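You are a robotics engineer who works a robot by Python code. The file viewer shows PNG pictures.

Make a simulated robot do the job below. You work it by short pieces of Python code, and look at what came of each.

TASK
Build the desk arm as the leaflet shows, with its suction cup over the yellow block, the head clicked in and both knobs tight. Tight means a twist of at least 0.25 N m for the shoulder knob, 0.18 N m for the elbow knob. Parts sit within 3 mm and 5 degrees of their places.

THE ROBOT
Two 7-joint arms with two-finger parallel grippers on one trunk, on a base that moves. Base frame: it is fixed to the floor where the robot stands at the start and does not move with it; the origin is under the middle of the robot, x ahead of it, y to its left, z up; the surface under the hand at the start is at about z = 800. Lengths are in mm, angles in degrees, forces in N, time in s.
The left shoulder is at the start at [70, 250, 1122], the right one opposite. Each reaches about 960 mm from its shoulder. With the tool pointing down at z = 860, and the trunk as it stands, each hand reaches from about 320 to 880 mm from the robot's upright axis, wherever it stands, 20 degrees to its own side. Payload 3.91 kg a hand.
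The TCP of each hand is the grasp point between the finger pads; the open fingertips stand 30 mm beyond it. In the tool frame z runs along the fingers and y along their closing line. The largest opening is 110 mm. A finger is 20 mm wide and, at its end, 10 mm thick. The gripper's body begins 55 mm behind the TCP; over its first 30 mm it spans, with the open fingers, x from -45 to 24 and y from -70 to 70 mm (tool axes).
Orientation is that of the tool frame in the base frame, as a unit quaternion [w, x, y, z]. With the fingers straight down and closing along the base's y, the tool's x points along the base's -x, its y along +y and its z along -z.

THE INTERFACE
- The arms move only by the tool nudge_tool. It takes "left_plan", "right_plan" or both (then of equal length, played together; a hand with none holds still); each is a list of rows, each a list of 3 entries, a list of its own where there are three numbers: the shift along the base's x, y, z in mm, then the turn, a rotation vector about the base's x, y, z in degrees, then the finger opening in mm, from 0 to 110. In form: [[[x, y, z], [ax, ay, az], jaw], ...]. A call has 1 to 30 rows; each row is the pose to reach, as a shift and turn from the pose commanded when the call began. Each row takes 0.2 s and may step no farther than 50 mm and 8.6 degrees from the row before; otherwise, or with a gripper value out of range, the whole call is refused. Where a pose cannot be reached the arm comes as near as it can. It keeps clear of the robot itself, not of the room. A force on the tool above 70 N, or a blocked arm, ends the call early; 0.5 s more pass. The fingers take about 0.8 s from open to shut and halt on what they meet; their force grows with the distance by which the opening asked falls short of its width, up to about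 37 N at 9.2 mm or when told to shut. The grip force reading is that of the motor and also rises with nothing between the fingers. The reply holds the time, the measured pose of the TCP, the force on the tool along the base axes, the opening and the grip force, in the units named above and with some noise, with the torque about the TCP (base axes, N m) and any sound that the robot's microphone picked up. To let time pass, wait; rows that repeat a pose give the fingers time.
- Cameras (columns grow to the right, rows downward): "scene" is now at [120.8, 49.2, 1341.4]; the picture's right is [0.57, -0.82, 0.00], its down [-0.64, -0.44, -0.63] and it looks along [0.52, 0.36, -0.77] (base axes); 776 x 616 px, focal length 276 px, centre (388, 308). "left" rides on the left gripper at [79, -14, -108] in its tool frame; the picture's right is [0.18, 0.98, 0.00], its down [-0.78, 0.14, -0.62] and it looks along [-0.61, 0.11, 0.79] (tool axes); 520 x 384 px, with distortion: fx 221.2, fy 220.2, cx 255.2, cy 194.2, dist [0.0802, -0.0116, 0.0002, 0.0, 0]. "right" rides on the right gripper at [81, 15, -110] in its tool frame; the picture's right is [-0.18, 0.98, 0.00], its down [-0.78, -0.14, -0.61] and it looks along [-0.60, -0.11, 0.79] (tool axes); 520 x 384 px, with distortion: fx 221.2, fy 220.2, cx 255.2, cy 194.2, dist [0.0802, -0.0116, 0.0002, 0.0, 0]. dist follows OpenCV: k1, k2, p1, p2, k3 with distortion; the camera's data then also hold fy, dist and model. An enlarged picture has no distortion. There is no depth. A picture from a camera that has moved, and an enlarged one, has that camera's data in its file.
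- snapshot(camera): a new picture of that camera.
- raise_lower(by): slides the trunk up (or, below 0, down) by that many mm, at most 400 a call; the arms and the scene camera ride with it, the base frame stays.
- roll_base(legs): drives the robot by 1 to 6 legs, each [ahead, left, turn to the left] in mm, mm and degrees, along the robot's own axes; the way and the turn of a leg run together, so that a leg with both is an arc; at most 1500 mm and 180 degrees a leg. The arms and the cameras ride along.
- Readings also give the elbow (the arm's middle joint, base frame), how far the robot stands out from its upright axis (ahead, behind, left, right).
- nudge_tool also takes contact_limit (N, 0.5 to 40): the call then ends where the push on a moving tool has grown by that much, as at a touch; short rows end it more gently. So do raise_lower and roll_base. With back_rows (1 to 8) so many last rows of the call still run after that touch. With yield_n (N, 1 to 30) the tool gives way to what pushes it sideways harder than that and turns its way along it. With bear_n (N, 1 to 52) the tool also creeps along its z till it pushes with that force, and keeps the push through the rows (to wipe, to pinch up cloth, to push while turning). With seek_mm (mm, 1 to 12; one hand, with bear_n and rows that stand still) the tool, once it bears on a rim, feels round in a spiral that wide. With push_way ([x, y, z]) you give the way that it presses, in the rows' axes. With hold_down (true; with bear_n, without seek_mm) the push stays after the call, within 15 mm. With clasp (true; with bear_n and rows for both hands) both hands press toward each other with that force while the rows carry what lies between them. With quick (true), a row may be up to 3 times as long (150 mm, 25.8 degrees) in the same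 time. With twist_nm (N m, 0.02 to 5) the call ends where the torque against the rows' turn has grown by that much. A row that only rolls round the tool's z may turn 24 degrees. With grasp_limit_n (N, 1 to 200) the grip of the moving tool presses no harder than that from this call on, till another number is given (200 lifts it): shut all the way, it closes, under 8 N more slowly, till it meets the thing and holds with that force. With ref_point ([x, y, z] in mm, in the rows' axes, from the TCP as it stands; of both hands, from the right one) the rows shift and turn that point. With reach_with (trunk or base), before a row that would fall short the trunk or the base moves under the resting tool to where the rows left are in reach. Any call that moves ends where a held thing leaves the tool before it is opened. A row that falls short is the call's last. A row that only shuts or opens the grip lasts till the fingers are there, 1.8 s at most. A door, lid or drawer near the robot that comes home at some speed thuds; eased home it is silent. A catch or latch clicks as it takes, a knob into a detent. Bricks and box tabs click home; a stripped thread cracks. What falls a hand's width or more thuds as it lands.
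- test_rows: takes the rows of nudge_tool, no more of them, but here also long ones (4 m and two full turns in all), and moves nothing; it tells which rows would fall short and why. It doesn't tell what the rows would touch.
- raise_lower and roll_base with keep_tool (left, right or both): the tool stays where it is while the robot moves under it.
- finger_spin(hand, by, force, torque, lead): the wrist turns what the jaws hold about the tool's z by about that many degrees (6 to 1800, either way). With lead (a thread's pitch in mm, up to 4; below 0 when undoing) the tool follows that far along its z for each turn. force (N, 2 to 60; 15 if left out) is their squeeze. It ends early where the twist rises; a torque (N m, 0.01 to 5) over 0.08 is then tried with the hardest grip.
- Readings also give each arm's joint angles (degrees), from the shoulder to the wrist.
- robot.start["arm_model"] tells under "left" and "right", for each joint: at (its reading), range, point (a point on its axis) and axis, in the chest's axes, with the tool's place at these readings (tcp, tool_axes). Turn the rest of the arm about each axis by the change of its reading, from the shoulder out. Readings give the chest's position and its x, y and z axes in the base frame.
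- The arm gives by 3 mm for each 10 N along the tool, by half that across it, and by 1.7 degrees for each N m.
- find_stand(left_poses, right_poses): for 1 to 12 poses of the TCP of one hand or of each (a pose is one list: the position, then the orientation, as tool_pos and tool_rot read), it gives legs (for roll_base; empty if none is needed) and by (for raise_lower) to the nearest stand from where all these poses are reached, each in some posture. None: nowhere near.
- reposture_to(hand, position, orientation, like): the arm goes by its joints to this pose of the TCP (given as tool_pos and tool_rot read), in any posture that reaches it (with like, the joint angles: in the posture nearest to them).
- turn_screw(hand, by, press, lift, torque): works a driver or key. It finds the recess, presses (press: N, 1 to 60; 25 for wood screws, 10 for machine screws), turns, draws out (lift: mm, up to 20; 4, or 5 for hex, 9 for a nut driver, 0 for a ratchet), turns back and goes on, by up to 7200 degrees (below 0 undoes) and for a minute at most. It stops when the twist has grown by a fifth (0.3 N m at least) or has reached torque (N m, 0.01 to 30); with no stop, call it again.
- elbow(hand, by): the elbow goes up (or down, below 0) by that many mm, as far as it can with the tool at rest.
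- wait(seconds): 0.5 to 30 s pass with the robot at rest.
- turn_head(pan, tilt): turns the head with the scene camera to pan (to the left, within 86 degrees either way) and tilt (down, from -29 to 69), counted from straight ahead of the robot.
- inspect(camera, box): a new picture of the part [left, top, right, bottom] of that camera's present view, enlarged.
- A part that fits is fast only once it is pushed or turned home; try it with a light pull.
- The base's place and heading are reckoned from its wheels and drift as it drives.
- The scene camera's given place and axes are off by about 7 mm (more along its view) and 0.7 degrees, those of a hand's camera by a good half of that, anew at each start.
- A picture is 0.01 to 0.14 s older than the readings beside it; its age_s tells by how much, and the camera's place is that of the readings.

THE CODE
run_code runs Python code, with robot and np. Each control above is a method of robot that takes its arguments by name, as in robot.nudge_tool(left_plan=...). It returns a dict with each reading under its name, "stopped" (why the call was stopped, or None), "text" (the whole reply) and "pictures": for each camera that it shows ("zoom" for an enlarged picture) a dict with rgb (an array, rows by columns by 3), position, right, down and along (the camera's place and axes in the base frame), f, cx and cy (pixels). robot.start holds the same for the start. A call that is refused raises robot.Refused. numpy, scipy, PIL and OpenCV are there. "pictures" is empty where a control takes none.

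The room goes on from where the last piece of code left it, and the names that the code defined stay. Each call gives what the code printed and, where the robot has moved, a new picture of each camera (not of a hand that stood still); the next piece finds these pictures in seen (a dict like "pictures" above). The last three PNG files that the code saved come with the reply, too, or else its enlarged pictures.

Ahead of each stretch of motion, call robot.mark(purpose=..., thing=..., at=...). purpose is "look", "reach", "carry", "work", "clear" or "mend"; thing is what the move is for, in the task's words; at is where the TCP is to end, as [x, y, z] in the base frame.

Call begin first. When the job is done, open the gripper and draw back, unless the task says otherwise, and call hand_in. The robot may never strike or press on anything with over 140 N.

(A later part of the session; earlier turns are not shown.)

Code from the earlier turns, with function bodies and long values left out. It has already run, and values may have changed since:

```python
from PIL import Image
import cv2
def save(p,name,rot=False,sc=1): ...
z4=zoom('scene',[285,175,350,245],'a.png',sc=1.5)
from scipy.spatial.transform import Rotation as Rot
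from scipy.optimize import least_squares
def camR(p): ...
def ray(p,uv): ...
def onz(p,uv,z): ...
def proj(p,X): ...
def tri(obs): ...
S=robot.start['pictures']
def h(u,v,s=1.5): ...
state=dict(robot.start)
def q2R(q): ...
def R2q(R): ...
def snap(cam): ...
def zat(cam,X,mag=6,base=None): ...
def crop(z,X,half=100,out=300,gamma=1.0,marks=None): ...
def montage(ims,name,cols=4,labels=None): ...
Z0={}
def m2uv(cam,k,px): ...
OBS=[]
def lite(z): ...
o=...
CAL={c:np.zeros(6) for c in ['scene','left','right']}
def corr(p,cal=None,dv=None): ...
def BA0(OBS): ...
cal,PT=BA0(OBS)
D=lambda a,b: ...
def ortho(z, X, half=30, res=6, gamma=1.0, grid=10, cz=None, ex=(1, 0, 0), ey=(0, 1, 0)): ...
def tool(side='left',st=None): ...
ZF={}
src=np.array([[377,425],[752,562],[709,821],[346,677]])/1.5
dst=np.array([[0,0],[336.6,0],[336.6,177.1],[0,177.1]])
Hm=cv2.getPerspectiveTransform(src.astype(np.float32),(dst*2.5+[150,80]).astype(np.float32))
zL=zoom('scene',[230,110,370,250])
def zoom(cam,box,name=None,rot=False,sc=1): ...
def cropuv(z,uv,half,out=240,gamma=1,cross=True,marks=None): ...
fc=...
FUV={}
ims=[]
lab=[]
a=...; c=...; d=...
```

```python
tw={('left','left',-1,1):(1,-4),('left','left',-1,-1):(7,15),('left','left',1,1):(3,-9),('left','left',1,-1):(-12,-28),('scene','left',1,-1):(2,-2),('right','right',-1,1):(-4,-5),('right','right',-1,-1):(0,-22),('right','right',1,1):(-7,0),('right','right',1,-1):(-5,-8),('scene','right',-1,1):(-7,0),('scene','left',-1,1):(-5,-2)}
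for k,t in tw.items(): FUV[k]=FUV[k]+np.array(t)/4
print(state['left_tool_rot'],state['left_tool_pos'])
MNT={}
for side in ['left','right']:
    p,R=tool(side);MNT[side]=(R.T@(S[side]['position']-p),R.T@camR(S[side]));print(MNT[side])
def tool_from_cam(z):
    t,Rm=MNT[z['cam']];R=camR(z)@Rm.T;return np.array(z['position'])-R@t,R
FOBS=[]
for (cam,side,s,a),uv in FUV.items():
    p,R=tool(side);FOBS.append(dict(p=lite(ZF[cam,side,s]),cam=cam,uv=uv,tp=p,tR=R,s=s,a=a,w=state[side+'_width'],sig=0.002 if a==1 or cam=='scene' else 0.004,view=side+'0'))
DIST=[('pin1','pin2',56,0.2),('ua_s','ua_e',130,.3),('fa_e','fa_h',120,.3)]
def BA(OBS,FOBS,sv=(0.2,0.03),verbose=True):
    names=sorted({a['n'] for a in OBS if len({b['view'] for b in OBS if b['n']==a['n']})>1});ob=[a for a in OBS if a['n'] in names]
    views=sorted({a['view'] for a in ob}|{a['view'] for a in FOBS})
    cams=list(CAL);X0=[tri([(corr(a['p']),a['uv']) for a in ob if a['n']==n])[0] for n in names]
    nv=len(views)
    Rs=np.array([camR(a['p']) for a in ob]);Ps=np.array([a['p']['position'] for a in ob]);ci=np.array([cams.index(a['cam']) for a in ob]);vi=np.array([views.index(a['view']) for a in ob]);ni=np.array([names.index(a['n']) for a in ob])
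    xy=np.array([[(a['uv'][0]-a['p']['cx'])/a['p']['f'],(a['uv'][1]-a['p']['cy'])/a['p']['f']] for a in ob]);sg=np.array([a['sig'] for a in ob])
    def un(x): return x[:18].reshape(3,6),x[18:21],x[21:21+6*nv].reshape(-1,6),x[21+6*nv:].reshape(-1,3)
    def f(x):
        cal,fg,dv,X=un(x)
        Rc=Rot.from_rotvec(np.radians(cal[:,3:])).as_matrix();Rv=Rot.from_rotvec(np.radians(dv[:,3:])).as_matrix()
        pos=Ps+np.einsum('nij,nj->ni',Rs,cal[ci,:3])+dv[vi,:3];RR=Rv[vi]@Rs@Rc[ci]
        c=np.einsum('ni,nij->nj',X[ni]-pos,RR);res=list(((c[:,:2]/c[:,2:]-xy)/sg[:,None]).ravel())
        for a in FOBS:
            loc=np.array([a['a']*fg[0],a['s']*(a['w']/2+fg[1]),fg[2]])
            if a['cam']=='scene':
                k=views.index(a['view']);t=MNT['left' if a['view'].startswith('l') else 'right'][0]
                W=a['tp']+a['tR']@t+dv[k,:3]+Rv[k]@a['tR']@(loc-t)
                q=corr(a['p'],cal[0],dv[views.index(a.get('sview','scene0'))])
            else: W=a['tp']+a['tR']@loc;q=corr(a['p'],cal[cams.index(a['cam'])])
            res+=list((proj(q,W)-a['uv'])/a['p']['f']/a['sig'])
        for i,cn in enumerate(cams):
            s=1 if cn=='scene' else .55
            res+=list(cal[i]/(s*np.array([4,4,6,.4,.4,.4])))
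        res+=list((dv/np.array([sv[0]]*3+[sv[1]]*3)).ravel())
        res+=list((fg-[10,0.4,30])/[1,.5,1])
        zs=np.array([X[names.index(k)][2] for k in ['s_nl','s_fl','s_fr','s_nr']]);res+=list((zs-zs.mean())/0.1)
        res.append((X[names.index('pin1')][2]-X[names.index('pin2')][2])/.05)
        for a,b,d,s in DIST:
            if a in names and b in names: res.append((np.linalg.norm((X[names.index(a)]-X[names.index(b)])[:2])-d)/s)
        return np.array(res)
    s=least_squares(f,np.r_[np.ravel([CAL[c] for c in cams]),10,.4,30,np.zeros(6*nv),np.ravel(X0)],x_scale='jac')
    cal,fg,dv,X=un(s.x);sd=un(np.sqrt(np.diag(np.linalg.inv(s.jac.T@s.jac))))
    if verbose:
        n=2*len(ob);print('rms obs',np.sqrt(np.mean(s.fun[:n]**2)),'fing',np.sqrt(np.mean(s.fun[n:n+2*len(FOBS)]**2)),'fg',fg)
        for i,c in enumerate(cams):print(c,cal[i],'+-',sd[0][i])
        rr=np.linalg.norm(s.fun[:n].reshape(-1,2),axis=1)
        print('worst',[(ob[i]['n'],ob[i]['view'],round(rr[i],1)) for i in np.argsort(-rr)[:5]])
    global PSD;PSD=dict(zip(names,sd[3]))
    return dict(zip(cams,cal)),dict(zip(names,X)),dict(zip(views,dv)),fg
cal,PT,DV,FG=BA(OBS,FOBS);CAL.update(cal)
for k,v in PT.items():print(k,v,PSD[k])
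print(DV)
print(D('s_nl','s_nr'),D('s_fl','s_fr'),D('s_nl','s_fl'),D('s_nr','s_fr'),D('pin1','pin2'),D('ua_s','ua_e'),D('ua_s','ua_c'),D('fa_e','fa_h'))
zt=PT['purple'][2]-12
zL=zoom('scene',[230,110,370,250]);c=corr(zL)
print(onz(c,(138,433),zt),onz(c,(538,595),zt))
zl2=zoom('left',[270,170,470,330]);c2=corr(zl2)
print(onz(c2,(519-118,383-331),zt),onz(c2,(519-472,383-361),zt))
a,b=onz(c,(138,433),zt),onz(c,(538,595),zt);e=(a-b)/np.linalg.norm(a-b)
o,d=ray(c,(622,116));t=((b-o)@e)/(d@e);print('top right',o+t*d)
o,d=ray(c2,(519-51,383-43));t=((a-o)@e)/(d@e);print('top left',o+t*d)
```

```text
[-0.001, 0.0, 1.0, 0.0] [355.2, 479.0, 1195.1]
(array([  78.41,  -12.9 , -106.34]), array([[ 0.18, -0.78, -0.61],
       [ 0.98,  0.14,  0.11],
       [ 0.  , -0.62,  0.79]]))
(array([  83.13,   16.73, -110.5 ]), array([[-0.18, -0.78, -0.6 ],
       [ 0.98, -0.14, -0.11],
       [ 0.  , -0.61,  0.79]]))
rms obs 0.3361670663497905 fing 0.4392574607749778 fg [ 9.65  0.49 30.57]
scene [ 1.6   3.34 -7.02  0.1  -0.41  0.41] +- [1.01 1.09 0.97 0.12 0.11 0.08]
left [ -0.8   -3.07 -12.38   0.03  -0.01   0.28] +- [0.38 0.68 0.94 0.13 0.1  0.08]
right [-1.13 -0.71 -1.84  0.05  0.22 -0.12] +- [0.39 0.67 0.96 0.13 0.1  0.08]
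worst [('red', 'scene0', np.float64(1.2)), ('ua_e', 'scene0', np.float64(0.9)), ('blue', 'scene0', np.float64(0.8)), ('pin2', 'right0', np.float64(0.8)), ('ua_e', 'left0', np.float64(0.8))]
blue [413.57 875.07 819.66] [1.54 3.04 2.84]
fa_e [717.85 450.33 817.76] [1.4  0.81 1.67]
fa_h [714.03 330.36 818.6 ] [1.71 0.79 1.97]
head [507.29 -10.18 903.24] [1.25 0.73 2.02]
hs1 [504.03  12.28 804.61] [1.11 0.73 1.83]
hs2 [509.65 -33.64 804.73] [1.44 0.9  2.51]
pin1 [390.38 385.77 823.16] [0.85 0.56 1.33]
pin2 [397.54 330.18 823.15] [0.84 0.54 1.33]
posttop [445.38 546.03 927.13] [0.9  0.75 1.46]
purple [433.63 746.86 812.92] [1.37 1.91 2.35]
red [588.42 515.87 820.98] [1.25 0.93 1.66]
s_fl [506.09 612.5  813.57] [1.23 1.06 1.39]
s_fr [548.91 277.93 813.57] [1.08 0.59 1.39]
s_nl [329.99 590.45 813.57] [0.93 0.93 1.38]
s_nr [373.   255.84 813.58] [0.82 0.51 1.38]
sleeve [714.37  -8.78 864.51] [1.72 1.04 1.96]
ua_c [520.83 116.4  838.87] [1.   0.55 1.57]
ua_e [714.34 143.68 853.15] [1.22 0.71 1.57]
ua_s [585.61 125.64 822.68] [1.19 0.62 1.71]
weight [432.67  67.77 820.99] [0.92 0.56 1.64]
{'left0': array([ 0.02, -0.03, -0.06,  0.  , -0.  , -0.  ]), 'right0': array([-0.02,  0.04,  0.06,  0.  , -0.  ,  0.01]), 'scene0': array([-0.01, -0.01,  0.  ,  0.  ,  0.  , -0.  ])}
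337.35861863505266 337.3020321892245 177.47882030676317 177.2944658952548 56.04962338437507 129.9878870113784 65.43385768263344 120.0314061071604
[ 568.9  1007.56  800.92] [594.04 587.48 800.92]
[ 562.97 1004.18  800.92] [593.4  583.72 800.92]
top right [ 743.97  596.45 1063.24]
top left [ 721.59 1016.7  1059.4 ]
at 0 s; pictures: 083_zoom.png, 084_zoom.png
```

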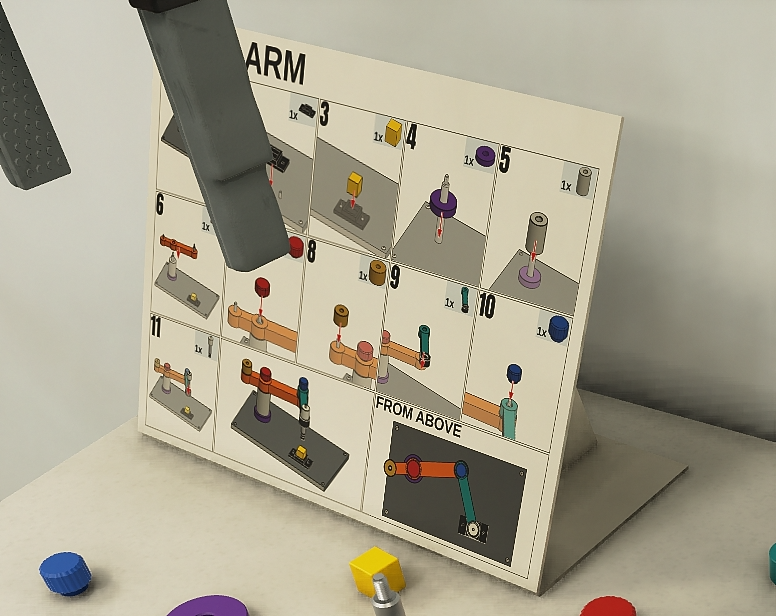

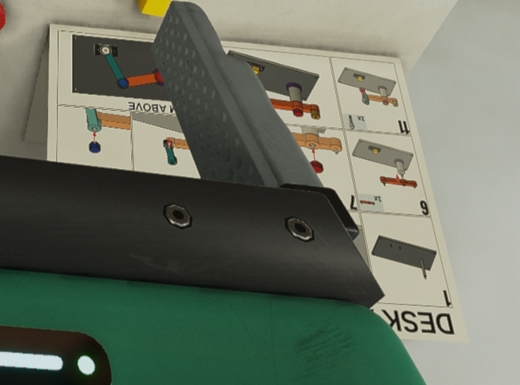

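```python
from scipy.ndimage import map_coordinates,gaussian_filter1d
def fitc(z,X,r,w=1.5,ang=None,fixr=False,gamma=1.0,cz=None,sign=0,it=3,ex=(1,0,0),ey=(0,1,0)):
    q=cz or corr(z);X=np.array(X,float);img=255*(z['rgb']/255.)**gamma;ex=np.array(ex,float);ey=np.array(ey,float)
    th=np.radians(np.arange(0,360,4) if ang is None else np.array(ang));r0=r
    for k in range(it):
        ww=w if k==0 else max(w*.5,.5)
        rr=r+np.linspace(-ww,ww,61)
        W=X+(np.cos(th)[:,None]*rr)[...,None]*ex+(np.sin(th)[:,None]*rr)[...,None]*ey
        uv=proj(q,W.reshape(-1,3))
        pr=np.stack([map_coordinates(img[...,c],[uv[:,1],uv[:,0]],order=1,mode='nearest') for c in range(3)],-1).reshape(len(th),-1,3)
        pxmm=z['f']/np.linalg.norm(X-q['position'])
        g=gaussian_filter1d(pr,max(1,0.8/pxmm/(rr[1]-rr[0])),axis=1,order=1,mode='nearest')
        g=np.linalg.norm(g,axis=2) if sign==0 else sign*g.sum(2)
        i=g.argmax(1);ok=(i>1)&(i<59);P=np.stack([np.cos(th)*rr[i],np.sin(th)*rr[i]],1)[ok]
        s=least_squares(lambda x:np.linalg.norm(P-x[:2],axis=1)-(r0 if fixr else x[2]),[0,0,r],loss='cauchy',f_scale=.15)
        E=X+P[:,:1]*ex+P[:,1:]*ey
        X=X+s.x[0]*ex+s.x[1]*ey;r=r0 if fixr else s.x[2]
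    return dict(X=X,r=r,uv=proj(q,X),mad=float(np.median(abs(s.fun))),E=E)
def showfit(z,F,half=None,out=240,gamma=1,cz=None,ex=(1,0,0),ey=(0,1,0)):
    half=half or F['r']*1.5;res=out/2/half
    im=ortho(z,F['X'],half,res,gamma,grid=0,cz=cz,ex=ex,ey=ey);n=im.shape[0]
    for e in list(F['E'])+[F['X']]:
        d=e-F['X'];cv2.circle(im,(int((n/2-d@np.array(ey)*res)*16),int((n/2-d@np.array(ex)*res)*16)),10,(0,255,0),-1,cv2.LINE_AA,4)
    return im
sh=PT['pin2']-np.array([403.71,330.77,819.36])
ims=[];NH={}
for k,X in {'nh_far':[661,346.4,802],'nh_near':[606.2,336.4,802]}.items():
    o=[]
    for cam in ['scene','left','right']:
        z=Z0[cam,'nest'];F=fitc(z,X+sh,3.5,1.2,gamma=.4,fixr=True);ims.append(showfit(z,F,8,gamma=.4));print(k,cam,F['X'],F['r'],F['mad']);o.append((corr(z),F['uv']))
    NH[k]=tri(o)[0];print(tri(o))
montage(ims,'a.png',3)
d=NH['nh_far']-NH['nh_near'];nest=(NH['nh_far']+NH['nh_near'])/2;nyaw=np.degrees(np.arctan2(d[1],d[0]));print(nest,nyaw,np.linalg.norm(d))
R0=np.diag([-1.,1,-1])
def RY(yaw,tilt=0): return Rot.from_euler('z',yaw,degrees=True).as_matrix()@Rot.from_euler('y',-tilt,degrees=True).as_matrix()@R0
def yawof(R): return np.degrees(np.arctan2(-R[0,1],R[1,1]))
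def plan(wps,R=None,jaw=None,side='left',step=42,astep=7.5,rad=40,turn=(0,1),jawat=(0,.8),n=None,hold=0):
    p0,Rc=tool(side);P=[p0]+[np.array(w,float) for w in wps];pts=[P[0]]
    for i in range(1,len(P)-1):
        a,b=P[i-1]-P[i],P[i+1]-P[i];la,lb=np.linalg.norm(a),np.linalg.norm(b)
        rd=rad[i-1] if isinstance(rad,(list,tuple)) else rad
        A=P[i]+a/la*min(rd,la*.5);B=P[i]+b/lb*min(rd,lb*.5)
        pts+=[(1-t)**2*A+2*t*(1-t)*P[i]+t*t*B for t in np.linspace(0,1,12)]
    pts=np.array(pts+[P[-1]]);s=np.r_[0,np.cumsum(np.linalg.norm(np.diff(pts,axis=0),axis=1))];L=max(s[-1],1e-6)
    rv=np.degrees(Rot.from_matrix(R@Rc.T).as_rotvec()) if R is not None else np.zeros(3)
    j0=JAW[side];j1=j0 if jaw is None else jaw
    def prof(t,a=.22):
        t=np.clip(t,0,1);v=1/(1-a)
        return np.where(t<a,v*t*t/(2*a),np.where(t>1-a,1-v*(1-t)**2/(2*a),v*(t-a/2)))
    for N in ([n] if n else range(2,31)):
        t=np.arange(0,N+1)/N;u=prof(t);w=prof((t-turn[0])/(turn[1]-turn[0]),.15)
        if np.diff(u).max()*L<=step and np.diff(w).max()*np.linalg.norm(rv)<=astep:break
    jj=j0+(j1-j0)*np.clip((t-jawat[0])/(jawat[1]-jawat[0]),0,1)
    rows=[[[float(np.interp(u[i]*L,s,pts[:,k])-p0[k]) for k in range(3)],[float(x) for x in rv*w[i]],float(jj[i])] for i in range(1,N+1)]
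    return rows+[rows[-1]]*min(hold,30-len(rows))
JAW={'left':110.,'right':110.}
LOG=[]
def upd(r,side='left',show=True):
    state.update({k:v for k,v in r.items() if k!='pictures'});LOG.append({k:v for k,v in r.items() if k!='pictures'})
    if show:
        p,R=tool(side)
        print('t',r.get('time'),'stop:',r['stopped'],'| pos',p,'yaw %.2f'%yawof(R),'zaxis*57',R[:2,2]*57.3,'F',r[side+'_contact_force'],'M',r[side+'_moment'],'w',r[side+'_width'],'g',r[side+'_grasp_force'],'\n   q',r[side+'_joint angles'],{k:v for k,v in r.items() if k not in robot.start})
    return r
def run(rows,side='left',**kw):
    r=robot.nudge_tool(**{side+'_plan':rows},**kw);JAW[side]=rows[-1][2];return upd(r,side)
def go(wps,R=None,jaw=None,side='left',kw={},**k): return run(plan(wps,R,jaw,side,**k),side,**kw)
def mark(p,t,at): robot.mark(purpose=p,thing=t,at=[float(a) for a in at])
rows=plan([[nest[0]-20,nest[1]+10,1000],[nest[0],nest[1],900]],RY(nyaw),60)
print(len(rows),robot.test_rows(left_plan=rows)['text'])
def pose(p,yaw,tilt=0): return [float(a) for a in list(p)+R2q(RY(yaw,tilt))]
print(robot.find_stand(left_poses=[pose([628,341,833],10),pose([394,358,845],-83),pose([394,358,845],97),pose([538,686,835],-2),pose([434,747,833],0),pose([714,-9,870],-20),pose([433,68,835],0),pose([507,-10,915],0),pose([507,-10,1030],0),pose([414,875,835],30),pose([716,390,835],88)])['text'])
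def testseq(seq,side='left'):
    p0,Rc=tool(side);y0=yawof(Rc)
    rows=[[[float(a) for a in np.array(p)-p0],[0,0,float(y-y0)],60] for p,y in seq]
    return robot.test_rows(**{side+'_plan':rows})['text']
for yy in (-83,97): print(yy,testseq([([628,341,833],10),([628,341,900],10),([394,358,900],yy),([394,358,845],yy)]))
```

```text
nh_far scene [654.57 346.65 805.79] 3.5 0.09059887346901685
nh_far left [654.71 346.7  805.79] 3.5 0.12029900438149799
nh_far right [654.61 346.   805.79] 3.5 0.116861081856108
(array([655.04, 346.61, 805.29]), [0.29, 0.05, 0.28])
nh_near scene [599.64 336.47 805.79] 3.5 0.13522426428527679
nh_near left [599.82 336.62 805.79] 3.5 0.16162838718064565
nh_near right [599.9  335.83 805.79] 3.5 0.15925516191600098
(array([600.25, 336.5 , 805.14]), [0.32, 0.04, 0.28])
[627.64 341.55 805.21] 10.462890942667418 55.718093965751564
14 every row is in reach
legs: [[0.0, 75.0, 0.0], [0.0, 0.0, -15.0]]
by: 0.0
-83 every row is in reach
97 every row is in reach
at 0 s; pictures: scene, a.png
```

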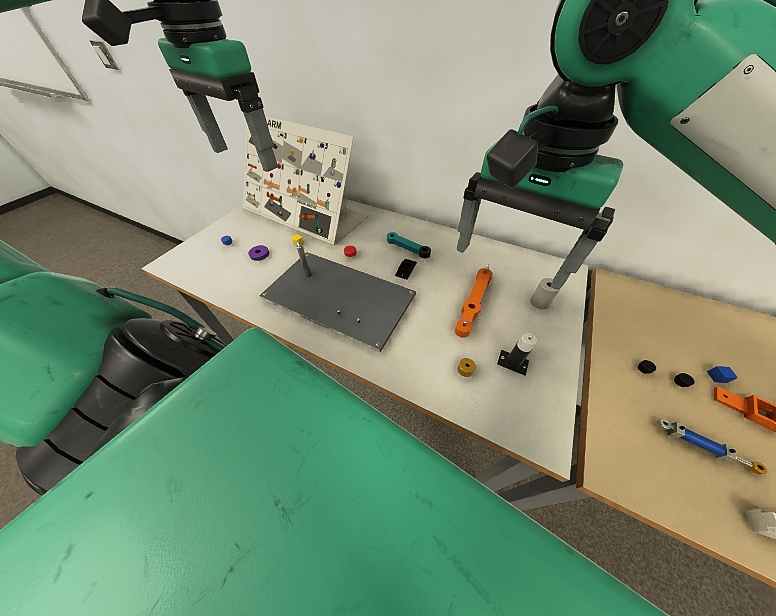

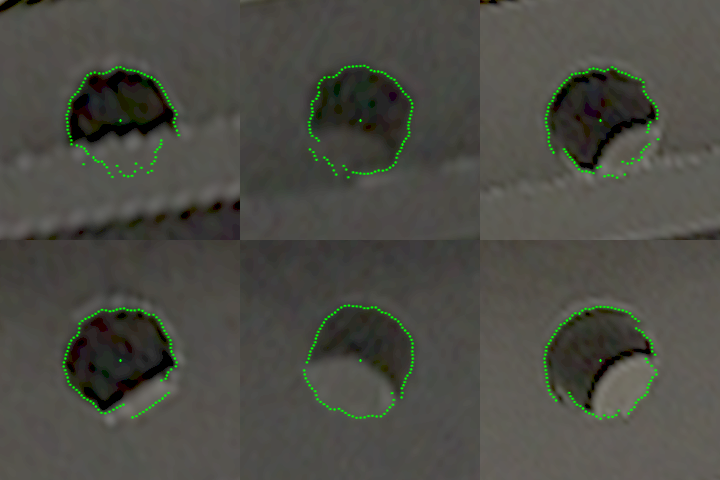

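```python
tests={'block':([538,686,835],-2),'purple':([434,747,833],0),'sleeve':([714,-9,870],-20),'sleeve_up':([714,-9,960],-20),'weight':([433,68,835],0),'head':([507,-10,915],0),'head_up':([507,-10,1040],0),'blue':([414,875,835],30),'fa88':([716,390,835],88),'fa-92':([716,390,835],-92),'ua':([620,130,835],8),'red':([588,516,835],0),'post':([445,546,845],-30),'post_up':([445,546,1010],-30),'ua_on':([460,510,925],-68),'elbow':([493,425,950],0),'cw':([421,606,945],0),'fa_on':([470,410,945],34),'head_on':([394,358,1040],0)}
for k,(p,y) in tests.items():
    print(k,'|',testseq([([p[0],p[1],1000],y),(p,y)]),'|',robot.find_stand(left_poses=[pose(p,y)])['text'].replace('\n',' '))
```

```text
block | every row is in reach | legs: [[0.0, 75.0, 0.0]] by: 0.0
purple | every row is in reach | legs: [] by: -100.0
sleeve | left hand would fall short: row 1, 2 (row 1: joint 1, 2 at its end (1 is at the shoulder); short by 203.0 mm and 6.0 degrees; another posture of the arm reaches the last pose; with reach_with the robot looks for a place from which the rows are in reach) | legs: [[0.0, -75.0, 0.0], [0.0, 0.0, -15.0]] by: 0.0
sleeve_up | left hand would fall short: row 1, 2 (row 1: joint 1, 2 at its end (1 is at the shoulder); short by 203.0 mm and 6.0 degrees; another posture of the arm reaches the last pose; with reach_with the robot looks for a place from which the rows are in reach) | legs: [[0.0, -75.0, 0.0], [0.0, 0.0, -15.0]] by: 0.0
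weight | left hand would fall short: row 1, 2 (row 1: the arm would meet the other arm; short by 131.0 mm and 0.0 degrees; another posture of the arm reaches the last pose; with reach_with the robot looks for a place from which the rows are in reach) | legs: [] by: 0.0
head | left hand would fall short: row 1, 2 (row 1: the arm would meet the other arm; short by 204.0 mm and 0.0 degrees; another posture of the arm reaches the last pose; with reach_with the robot looks for a place from which the rows are in reach) | legs: [] by: 0.0
head_up | left hand would fall short: row 1, 2 (row 1: the arm would meet the other arm; short by 204.0 mm and 0.0 degrees; the last pose is in reach with the trunk moved by 50.0 mm; with reach_with the robot looks for a place from which the rows are in reach) | legs: [] by: 100.0
blue | every row is in reach | legs: [[75.0, 75.0, 0.0]] by: 0.0
fa88 | left hand would fall short: row 2 (row 2: joint 1, 2 at its end (1 is at the shoulder); short by 52.0 mm and 0.0 degrees; another posture of the arm reaches the last pose; with reach_with the robot looks for a place from which the rows are in reach) | legs: [[0.0, 0.0, -15.0]] by: 0.0
fa-92 | left hand would fall short: row 2 (row 2: joint 1, 2 at its end (1 is at the shoulder); short by 52.0 mm and 0.0 degrees; another posture of the arm reaches the last pose; with reach_with the robot looks for a place from which the rows are in reach) | legs: [[0.0, 0.0, -15.0]] by: 0.0
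ua | left hand would fall short: row 1, 2 (row 1: joint 1, 2 at its end (1 is at the shoulder); short by 33.0 mm and 1.0 degrees; another posture of the arm reaches the last pose; with reach_with the robot looks for a place from which the rows are in reach) | legs: [] by: 0.0
red | every row is in reach | legs: [] by: 0.0
post | every row is in reach | legs: [] by: 0.0
post_up | every row is in reach | legs: [] by: 0.0
ua_on | every row is in reach | legs: [] by: 0.0
elbow | every row is in reach | legs: [] by: 0.0
cw | every row is in reach | legs: [] by: 0.0
fa_on | every row is in reach | legs: [] by: 0.0
head_on | every row is in reach | legs: [] by: 0.0
at 0 s; pictures: scene
```

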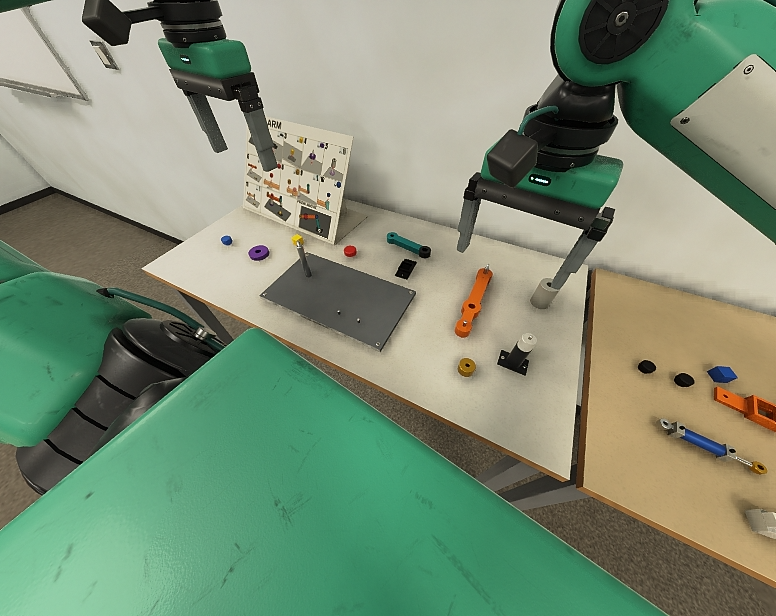

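```python
AM=robot.start['arm_model']
def fk(q,side='left',full=False):
    m=AM[side];R=np.eye(3);t=np.zeros(3);pts=[]
    for i in range(7):
        a=np.array(m['axis'][i]);a=a/np.linalg.norm(a);p=np.array(m['point'][i]);pts.append(R@p+t)
        Ri=Rot.from_rotvec(a*np.radians(q[i]-m['at'][i])).as_matrix();t=t+R@(p-Ri@p);R=R@Ri
    C=np.array(state['chest axes']).T;c=np.array(state['chest position'])
    P=C@(R@np.array(m['tcp'])+t)+c;RR=C@R@np.array(m['tool_axes']).T
    return (P,RR,[C@p+c for p in pts]) if full else (P,RR)
print(fk(state['left_joint angles']))
def ik(p,R,q0,side='left',wm=.03):
    rg=np.array(AM[side]['range']);mid=rg.mean(1);hw=(rg[:,1]-rg[:,0])/2
    def f(q):
        P,RR=fk(q,side);return np.r_[P-p,np.degrees(Rot.from_matrix(RR@R.T).as_rotvec())*3,wm*30*((q-mid)/hw)**3]
    s=least_squares(f,np.clip(q0,rg[:,0]+.1,rg[:,1]-.1),bounds=(rg[:,0],rg[:,1]));return s.x,np.linalg.norm(s.fun[:6])
tests['nest_up']=([628,341,900],10.4);tests['pins-83']=([394,358,845],-83);tests['pins97']=([394,358,845],97)
rng=np.random.default_rng(0)
rg=np.array(AM['left']['range'])
for k in ['nest_up']:
    for i in range(14):
        q,e=ik(np.array(tests[k][0]),RY(tests[k][1]),rng.uniform(rg[:,0],rg[:,1]))
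        if e<1: print(k,q.round(0),round(e,2),fk(q,full=True)[2][3].round(0))
```

```text
(array([ 351.1 ,  478.22, 1197.58]), array([[-1., -0.,  0.],
       [-0.,  1.,  0.],
       [-0.,  0., -1.]]))
nest_up [ 117.  -22.  137.   91. -120.  -57.  -39.] 0.01 [ 409.  113. 1283.]
nest_up [ 117.  -22.  137.   91. -120.  -57.  -39.] 0.01 [ 409.  113. 1283.]
nest_up [  92.   52.  -98.   91.  -89.   84. -131.] 0.0 [ 328.  555. 1130.]
nest_up [  92.   52.  -98.   91.  -89.   84. -131.] 0.0 [ 328.  555. 1130.]
nest_up [  92.   52.  -98.   91.  -89.   84. -131.] 0.0 [ 328.  555. 1130.]
nest_up [ 90.  53. -95.  91.  90. -85.  49.] 0.0 [ 328.  556. 1120.]
nest_up [ 90.  53. -95.  91.  90. -85.  49.] 0.0 [ 328.  556. 1120.]
nest_up [  92.   52.  -98.   91.  -89.   84. -131.] 0.0 [ 328.  555. 1130.]
nest_up [ 90.  53. -95.  91.  90. -85.  49.] 0.0 [ 328.  556. 1120.]
at 0 s; pictures: none, as the robot has not moved
```

```python
qN=np.array([90,53,-95,91,90,-85,49.])
for k,(p,y) in tests.items():
    q,e=ik(np.array(p),RY(y),qN);print(k,q.round(0),round(e,2),fk(q,full=True)[2][3].round(0))
q0=np.array(state['left_joint angles'])
for t in np.linspace(0,1,11):
    P,RR,pts=fk(q0+(qN-q0)*t,full=True);print(P.round(0),RR[:,2],round(yawof(RR)),pts[3].round(0))
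```

```text
block [ 67.  76. -75.  72.  87. -81.  -7.] 0.0 [ 176.  634. 1083.]
purple [ 24.  90. -39.  78.  93. -75. -12.] 0.0 [  89.  650. 1117.]
sleeve [ 86.   5. -93.  56.  89. -85.  31.] 0.0 [ 468.  266. 1093.]
sleeve_up [ 95.   5. -95.  57.  97. -89.  31.] 0.0 [ 468.  268. 1155.]
weight [  86.   30. -102.  120.   80.  -80.   92.] 0.0 [ 425.  432. 1093.]
head [  96.   18. -100.  103.   94.  -81.   85.] 0.0 [ 454.  352. 1163.]
head_up [110.  18. -98. 101. 109. -85.  81.] 0.0 [ 433.  352. 1254.]
blue [ 52.  82. -61.  48.  92. -80.  -6.] 0.0 [ 131.  644. 1087.]
fa88 [ 80.  43. -88.  66.  86. -83. 110.] 0.0 [ 369.  511. 1073.]
fa-92 [ 81.  43. -89.  66.  86. -83. -70.] 0.0 [ 369.  511. 1074.]
ua [ 84.  31. -96.  90.  85. -81.  68.] 0.0 [ 421.  437. 1085.]
red [ 75.  68. -84.  86.  85. -82.  18.] 0.0 [ 234.  612. 1080.]
post [ 42.  88. -54. 108.  85. -79. -10.] 0.0 [  97.  649. 1109.]
post_up [  77.   89.  -64.  108.   94. -102.  -10.] 0.0 [  97.  650. 1125.]
ua_on [ 71.  86. -71. 111.  89. -90. -43.] 0.0 [ 116.  648. 1114.]
elbow [ 92.  76. -90. 113.  91. -92.  37.] 0.0 [ 187.  633. 1127.]
cw [ 12. 107. -25. 105. 103. -74.   8.] 0.0 [  65.  635. 1233.]
fa_on [ 90.  77. -88. 118.  91. -92.  75.] 0.0 [ 177.  636. 1124.]
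head_on [ 109.   78.  -91.  131.  105. -101.   54.] 0.0 [ 163.  638. 1155.]
nest_up [ 90.  53. -95.  91.  90. -85.  49.] 0.0 [ 328.  556. 1120.]
pins-83 [ 65.  79. -79. 132.  77. -83. -30.] 0.0 [ 158.  639. 1085.]
pins97 [ 60.  79. -73. 132.  77. -84. 150.] 0.01 [ 156.  639. 1079.]
[ 351.  478. 1198.] [ 0.  0. -1.] 0 [   5.  593. 1320.]
[ 364.  511. 1163.] [ 0.04 -0.1  -0.99] 6 [   5.  616. 1272.]
[ 382.  531. 1121.] [ 0.06 -0.19 -0.98] 11 [  16.  634. 1225.]
[ 407.  537. 1076.] [ 0.06 -0.25 -0.97] 15 [  37.  645. 1182.]
[ 437.  529. 1033.] [ 0.05 -0.3  -0.95] 17 [  68.  650. 1144.]
[470. 509. 993.] [ 0.03 -0.33 -0.94] 19 [ 106.  649. 1115.]
[504. 480. 959.] [ 0.   -0.32 -0.95] 19 [ 149.  641. 1095.]
[538. 445. 933.] [-0.02 -0.29 -0.96] 17 [ 196.  628. 1085.]
[570. 408. 913.] [-0.04 -0.22 -0.97] 16 [ 242.  610. 1087.]
[600. 374. 902.] [-0.03 -0.13 -0.99] 13 [ 286.  586. 1099.]
[628. 346. 899.] [-0. -0. -1.] 11 [ 326.  558. 1121.]
at 0 s; pictures: none, as the robot has not moved
```

```python
tp=np.array([625,341.5,980.]);qT,e=ik(tp,RY(nyaw),qN);print(qT)
for t in np.linspace(0,1,6):
    P,RR,pts=fk(q0+(qT-q0)*t,full=True);print(P.round(0),RR[:,2])
mark('reach','black nest for the yellow block',[nest[0],nest[1],833])
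r=robot.reposture_to(hand='left',position=[float(a) for a in tp],orientation=[float(a) for a in R2q(RY(nyaw))],like=[float(a) for a in qT]);upd(r);print(r['text'])
s=snap('left');p,R=tool();print(R.T@(s['position']-p),np.degrees(Rot.from_matrix(MNT['left'][1].T@R.T@camR(s)).as_rotvec()))
print(snap('scene')['position'],snap('right')['position'])
```

```text
[100.74  52.71 -98.41  91.7   96.48 -89.98  48.98]
[ 351.  478. 1198.] [ 0.  0. -1.]
[ 377.  528. 1128.] [ 0.06 -0.2  -0.98]
[ 432.  521. 1052.] [ 0.05 -0.34 -0.94]
[502. 468. 997.] [ 0.   -0.36 -0.93]
[568. 397. 972.] [-0.04 -0.25 -0.97]
[625. 341. 980.] [ 0. -0. -1.]
t 4.3 stop: None | pos [624.4 342.2 979.5] yaw 10.67 zaxis*57 [-0.22 -0.14] F [0.4, -0.2, 0.0] M [-0.01, 0.02, 0.02] w 109.8 g 0.0 
   q [97.9, 53.4, -93.8, 92.9, 94.8, -92.2, 50.0] {}
time: 4.3
left_tool_pos: [624.4, 342.2, 979.5]
left_tool_rot: [-0.002, -0.093, 0.996, -0.001]
left_contact_force: [0.4, -0.2, 0.0]
left_moment: [-0.01, 0.02, 0.02]
left_width: 109.8
left_grasp_force: 0.0
left_joint angles: [97.9, 53.4, -93.8, 92.9, 94.8, -92.2, 50.0]
left_elbow: [322.6, 559.8, 1153.2]
right_tool_pos: [419.3, 72.6, 1137.4]
right_tool_rot: [-0.001, 0.001, 1.0, -0.001]
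right_contact_force: [0.2, -0.1, 0.2]
right_moment: [0.02, -0.02, -0.01]
right_width: 110.0
right_grasp_force: 0.0
right_joint angles: [95.3, 3.7, -63.2, 102.5, 101.9, -115.1, 102.7]
right_elbow: [469.0, -259.4, 1167.2]
trunk travel left (down, up): [-557.0, 383.0]
robot x, y, heading: [0.3, -0.4, 0.0]
stands out: [680.0, 290.0, 636.0, 330.0]
chest position: [4.5, 1.5, 1123.7]
chest axes: [[1.0, 0.0, -0.004], [0.0, 1.0, -0.0016], [0.004, 0.0016, 1.0]]
head pan, tilt: [34.8, 50.5]
[  78.33  -14.91 -107.95] [-0.05  0.01  0.05]
[ 122.5   48.7 1341.9] [ 336.3   89.5 1248. ]
at 4 s; pictures: scene, left
```

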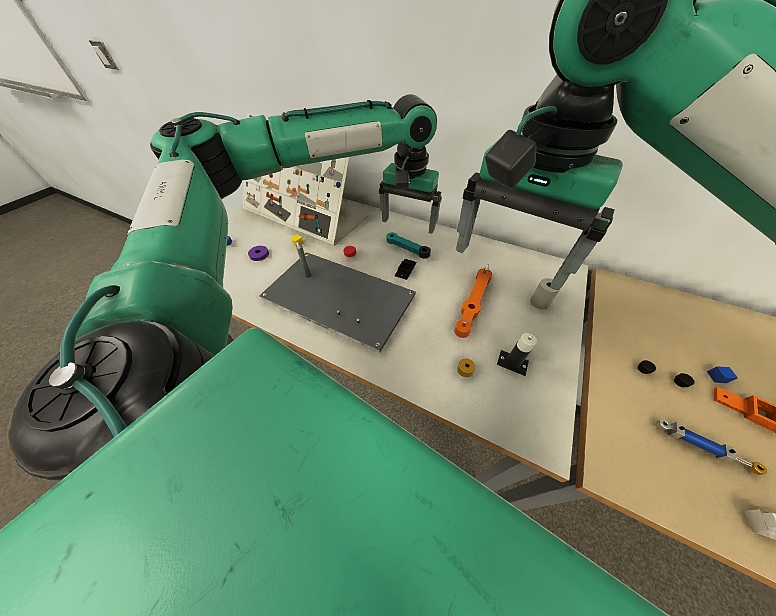

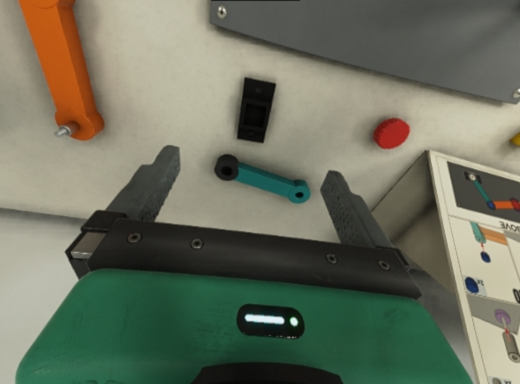

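```python
PT.update(NH)
FEAT={'nh_far':dict(r=3.5,w=1.2,gamma=.4,sign=1),'nh_near':dict(r=3.5,w=1.2,gamma=.4),'fa_e':dict(r=6.4,w=1.5,sign=1,gamma=.7),'fa_h':dict(r=8.3,w=1.5,gamma=.5,sign=1),
'red':dict(r=17.5,w=2),'blue':dict(r=13.5,w=2),'purple':dict(r=28.5,w=1.5),'sleeve':dict(r=8.5,w=1.5,sign=1),'weight':dict(r=16.5,w=1.5),'ua_s':dict(r=8.5,w=1.5,sign=1),
'pin1':dict(r=3,w=1,sign=-1),'pin2':dict(r=3,w=1,sign=-1),'posttop':dict(r=3.1,w=.8),'ua_e':dict(r=2.3,w=.8),'ua_c':dict(r=3,w=.8)}
for k in ['s_nl','s_nr','s_fl','s_fr']: FEAT[k]=dict(r=1.5,w=.8,sign=1)
VIEWS={}
def grab(view,cam,names,mag=6,half=None,fn='a.png',out=300,cols=4):
    b=snap(cam);b['cam']=cam;V=VIEWS.setdefault(view,dict(cam=cam,z={},state=dict(state),base=b));ims=[];lab=[]
    for k in names:
        z=zat(cam,PT[k],mag=mag,base=corr(b))
        if z is None: continue
        V['z'][k]=z
    showv(view,[k for k in names if k in V['z']],half,fn,out,cols)
def hf(k): return max(7.5,FEAT[k]['r']*1.3) if k in FEAT else 15
def showv(view,names,half=None,fn='a.png',out=300,cols=4,dv=None):
    V=VIEWS[view];ims=[];lab=[];V['shown']={}
    for k in names:
        hh=half or hf(k);c=corr(V['z'][k],dv=dv);ims.append(ortho(V['z'][k],PT[k],hh,out/2/hh+1e-6,FEAT.get(k,{}).get('gamma',1),grid=hh*2,cz=c));lab.append(k);V['shown'][k]=(c,PT[k].copy(),hh,out)
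    montage(ims,fn,cols,lab)
grab('left1','left',['nh_far','nh_near','fa_e','fa_h','red','ua_e','s_fr','s_fl'])
grab('scene1','scene',['s_nl','s_nr','s_fr','s_fl','pin1','pin2','posttop','ua_c'],fn='b.png')
```

```text
at 4 s; pictures: a.png, b.png
```

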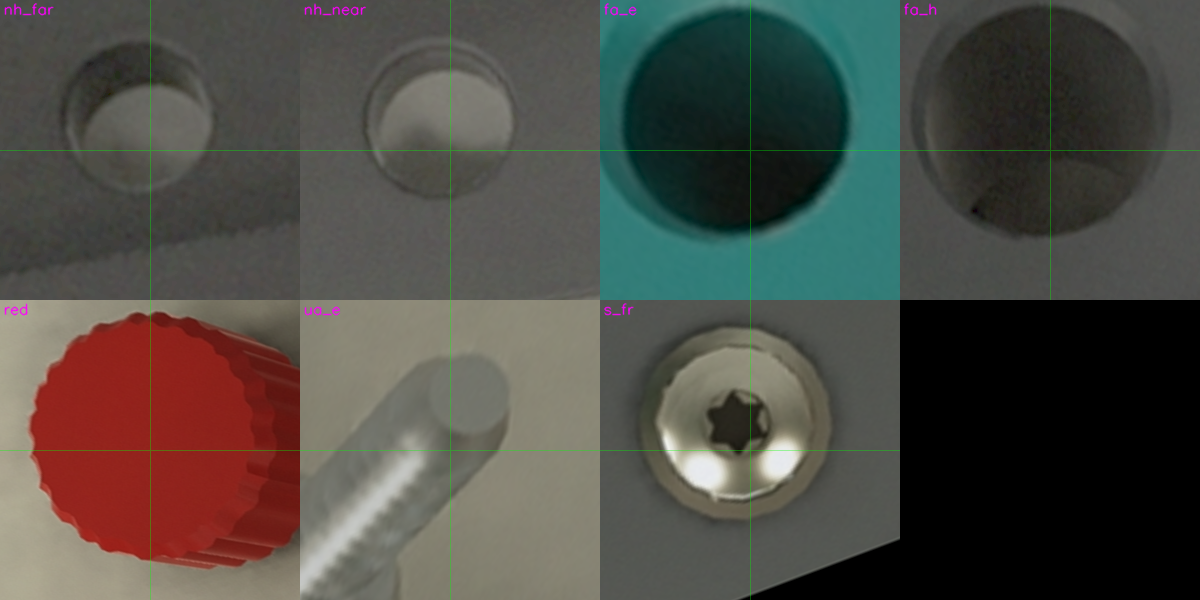

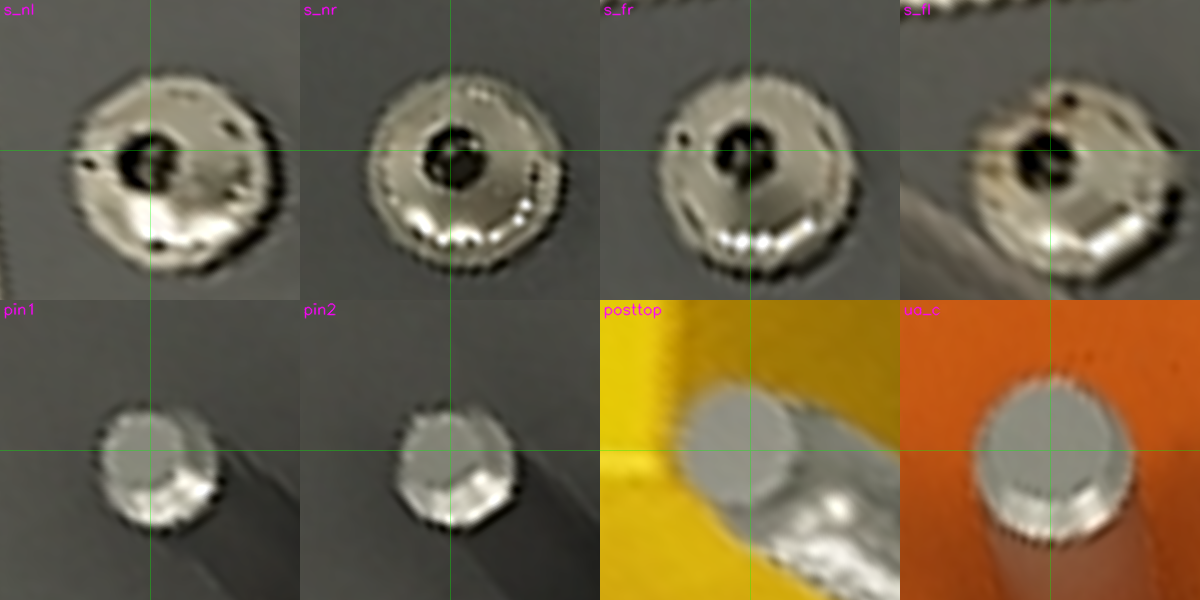

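```python
def pick(view,d,mm=0.15):
    V=VIEWS[view]
    for k,px in d.items():
        c,X,hh,out=V['shown'][k];res=out/2/hh
        W=X+np.array([-(px[1]%out-out/2)/res,-(px[0]%out-out/2)/res,0])
        OBS[:]=[a for a in OBS if not(a['n']==k and a['view']==view)]
        m=px[2] if len(px)>2 else mm
        OBS.append(dict(n=k,p=lite(V['z'][k]),uv=proj(c,W),sig=np.hypot(m/np.linalg.norm(W-c['position']),.0003),view=view,cam=V['cam']))
pick('left1',dict(nh_far=(138,116),nh_near=(439,119),fa_e=(737,118,.3),fa_h=(1040,120,.3),red=(146,431,.3),ua_e=(469,393),s_fr=(739,422)))
pick('scene1',dict(s_nl=(148,162),s_nr=(455,158),s_fr=(745,156),s_fl=(1046,158),pin1=(143,450),pin2=(443,451),posttop=(738,445),ua_c=(1051,440)))
for cam in ['scene','left','right']:
    zz={k:Z0[c,k] for c,k in Z0 if c==cam};zz['nh_far']=zz['nh_near']=zz['nest']
    VIEWS[cam+'0']=dict(cam=cam,z=zz,state=dict(robot.start))
FEAT['hs1']=FEAT['hs2']=FEAT['head']=dict(r=2)
showv('scene0',['s_nl','s_nr','s_fr','s_fl','pin1','pin2','posttop','ua_c','ua_e','hs1','hs2','head','nh_near','fa_e','fa_h','ua_s','red','blue','purple','weight'],fn='a.png',cols=5,out=240)
showv('left0',['s_nl','s_nr','s_fr','s_fl','pin1','pin2','posttop','ua_c','ua_e','hs1','sleeve','nh_far','nh_near','fa_e','fa_h','ua_s','red','blue','purple','weight'],fn='b.png',cols=5,out=240)
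showv('right0',['s_nr','s_fr','pin1','pin2','ua_c','ua_e','hs1','hs2','head','sleeve','nh_near','fa_e','ua_s','red','weight'],fn='c.png',cols=5,out=240)
```

```text
at 4 s; pictures: a.png, b.png, c.png
```

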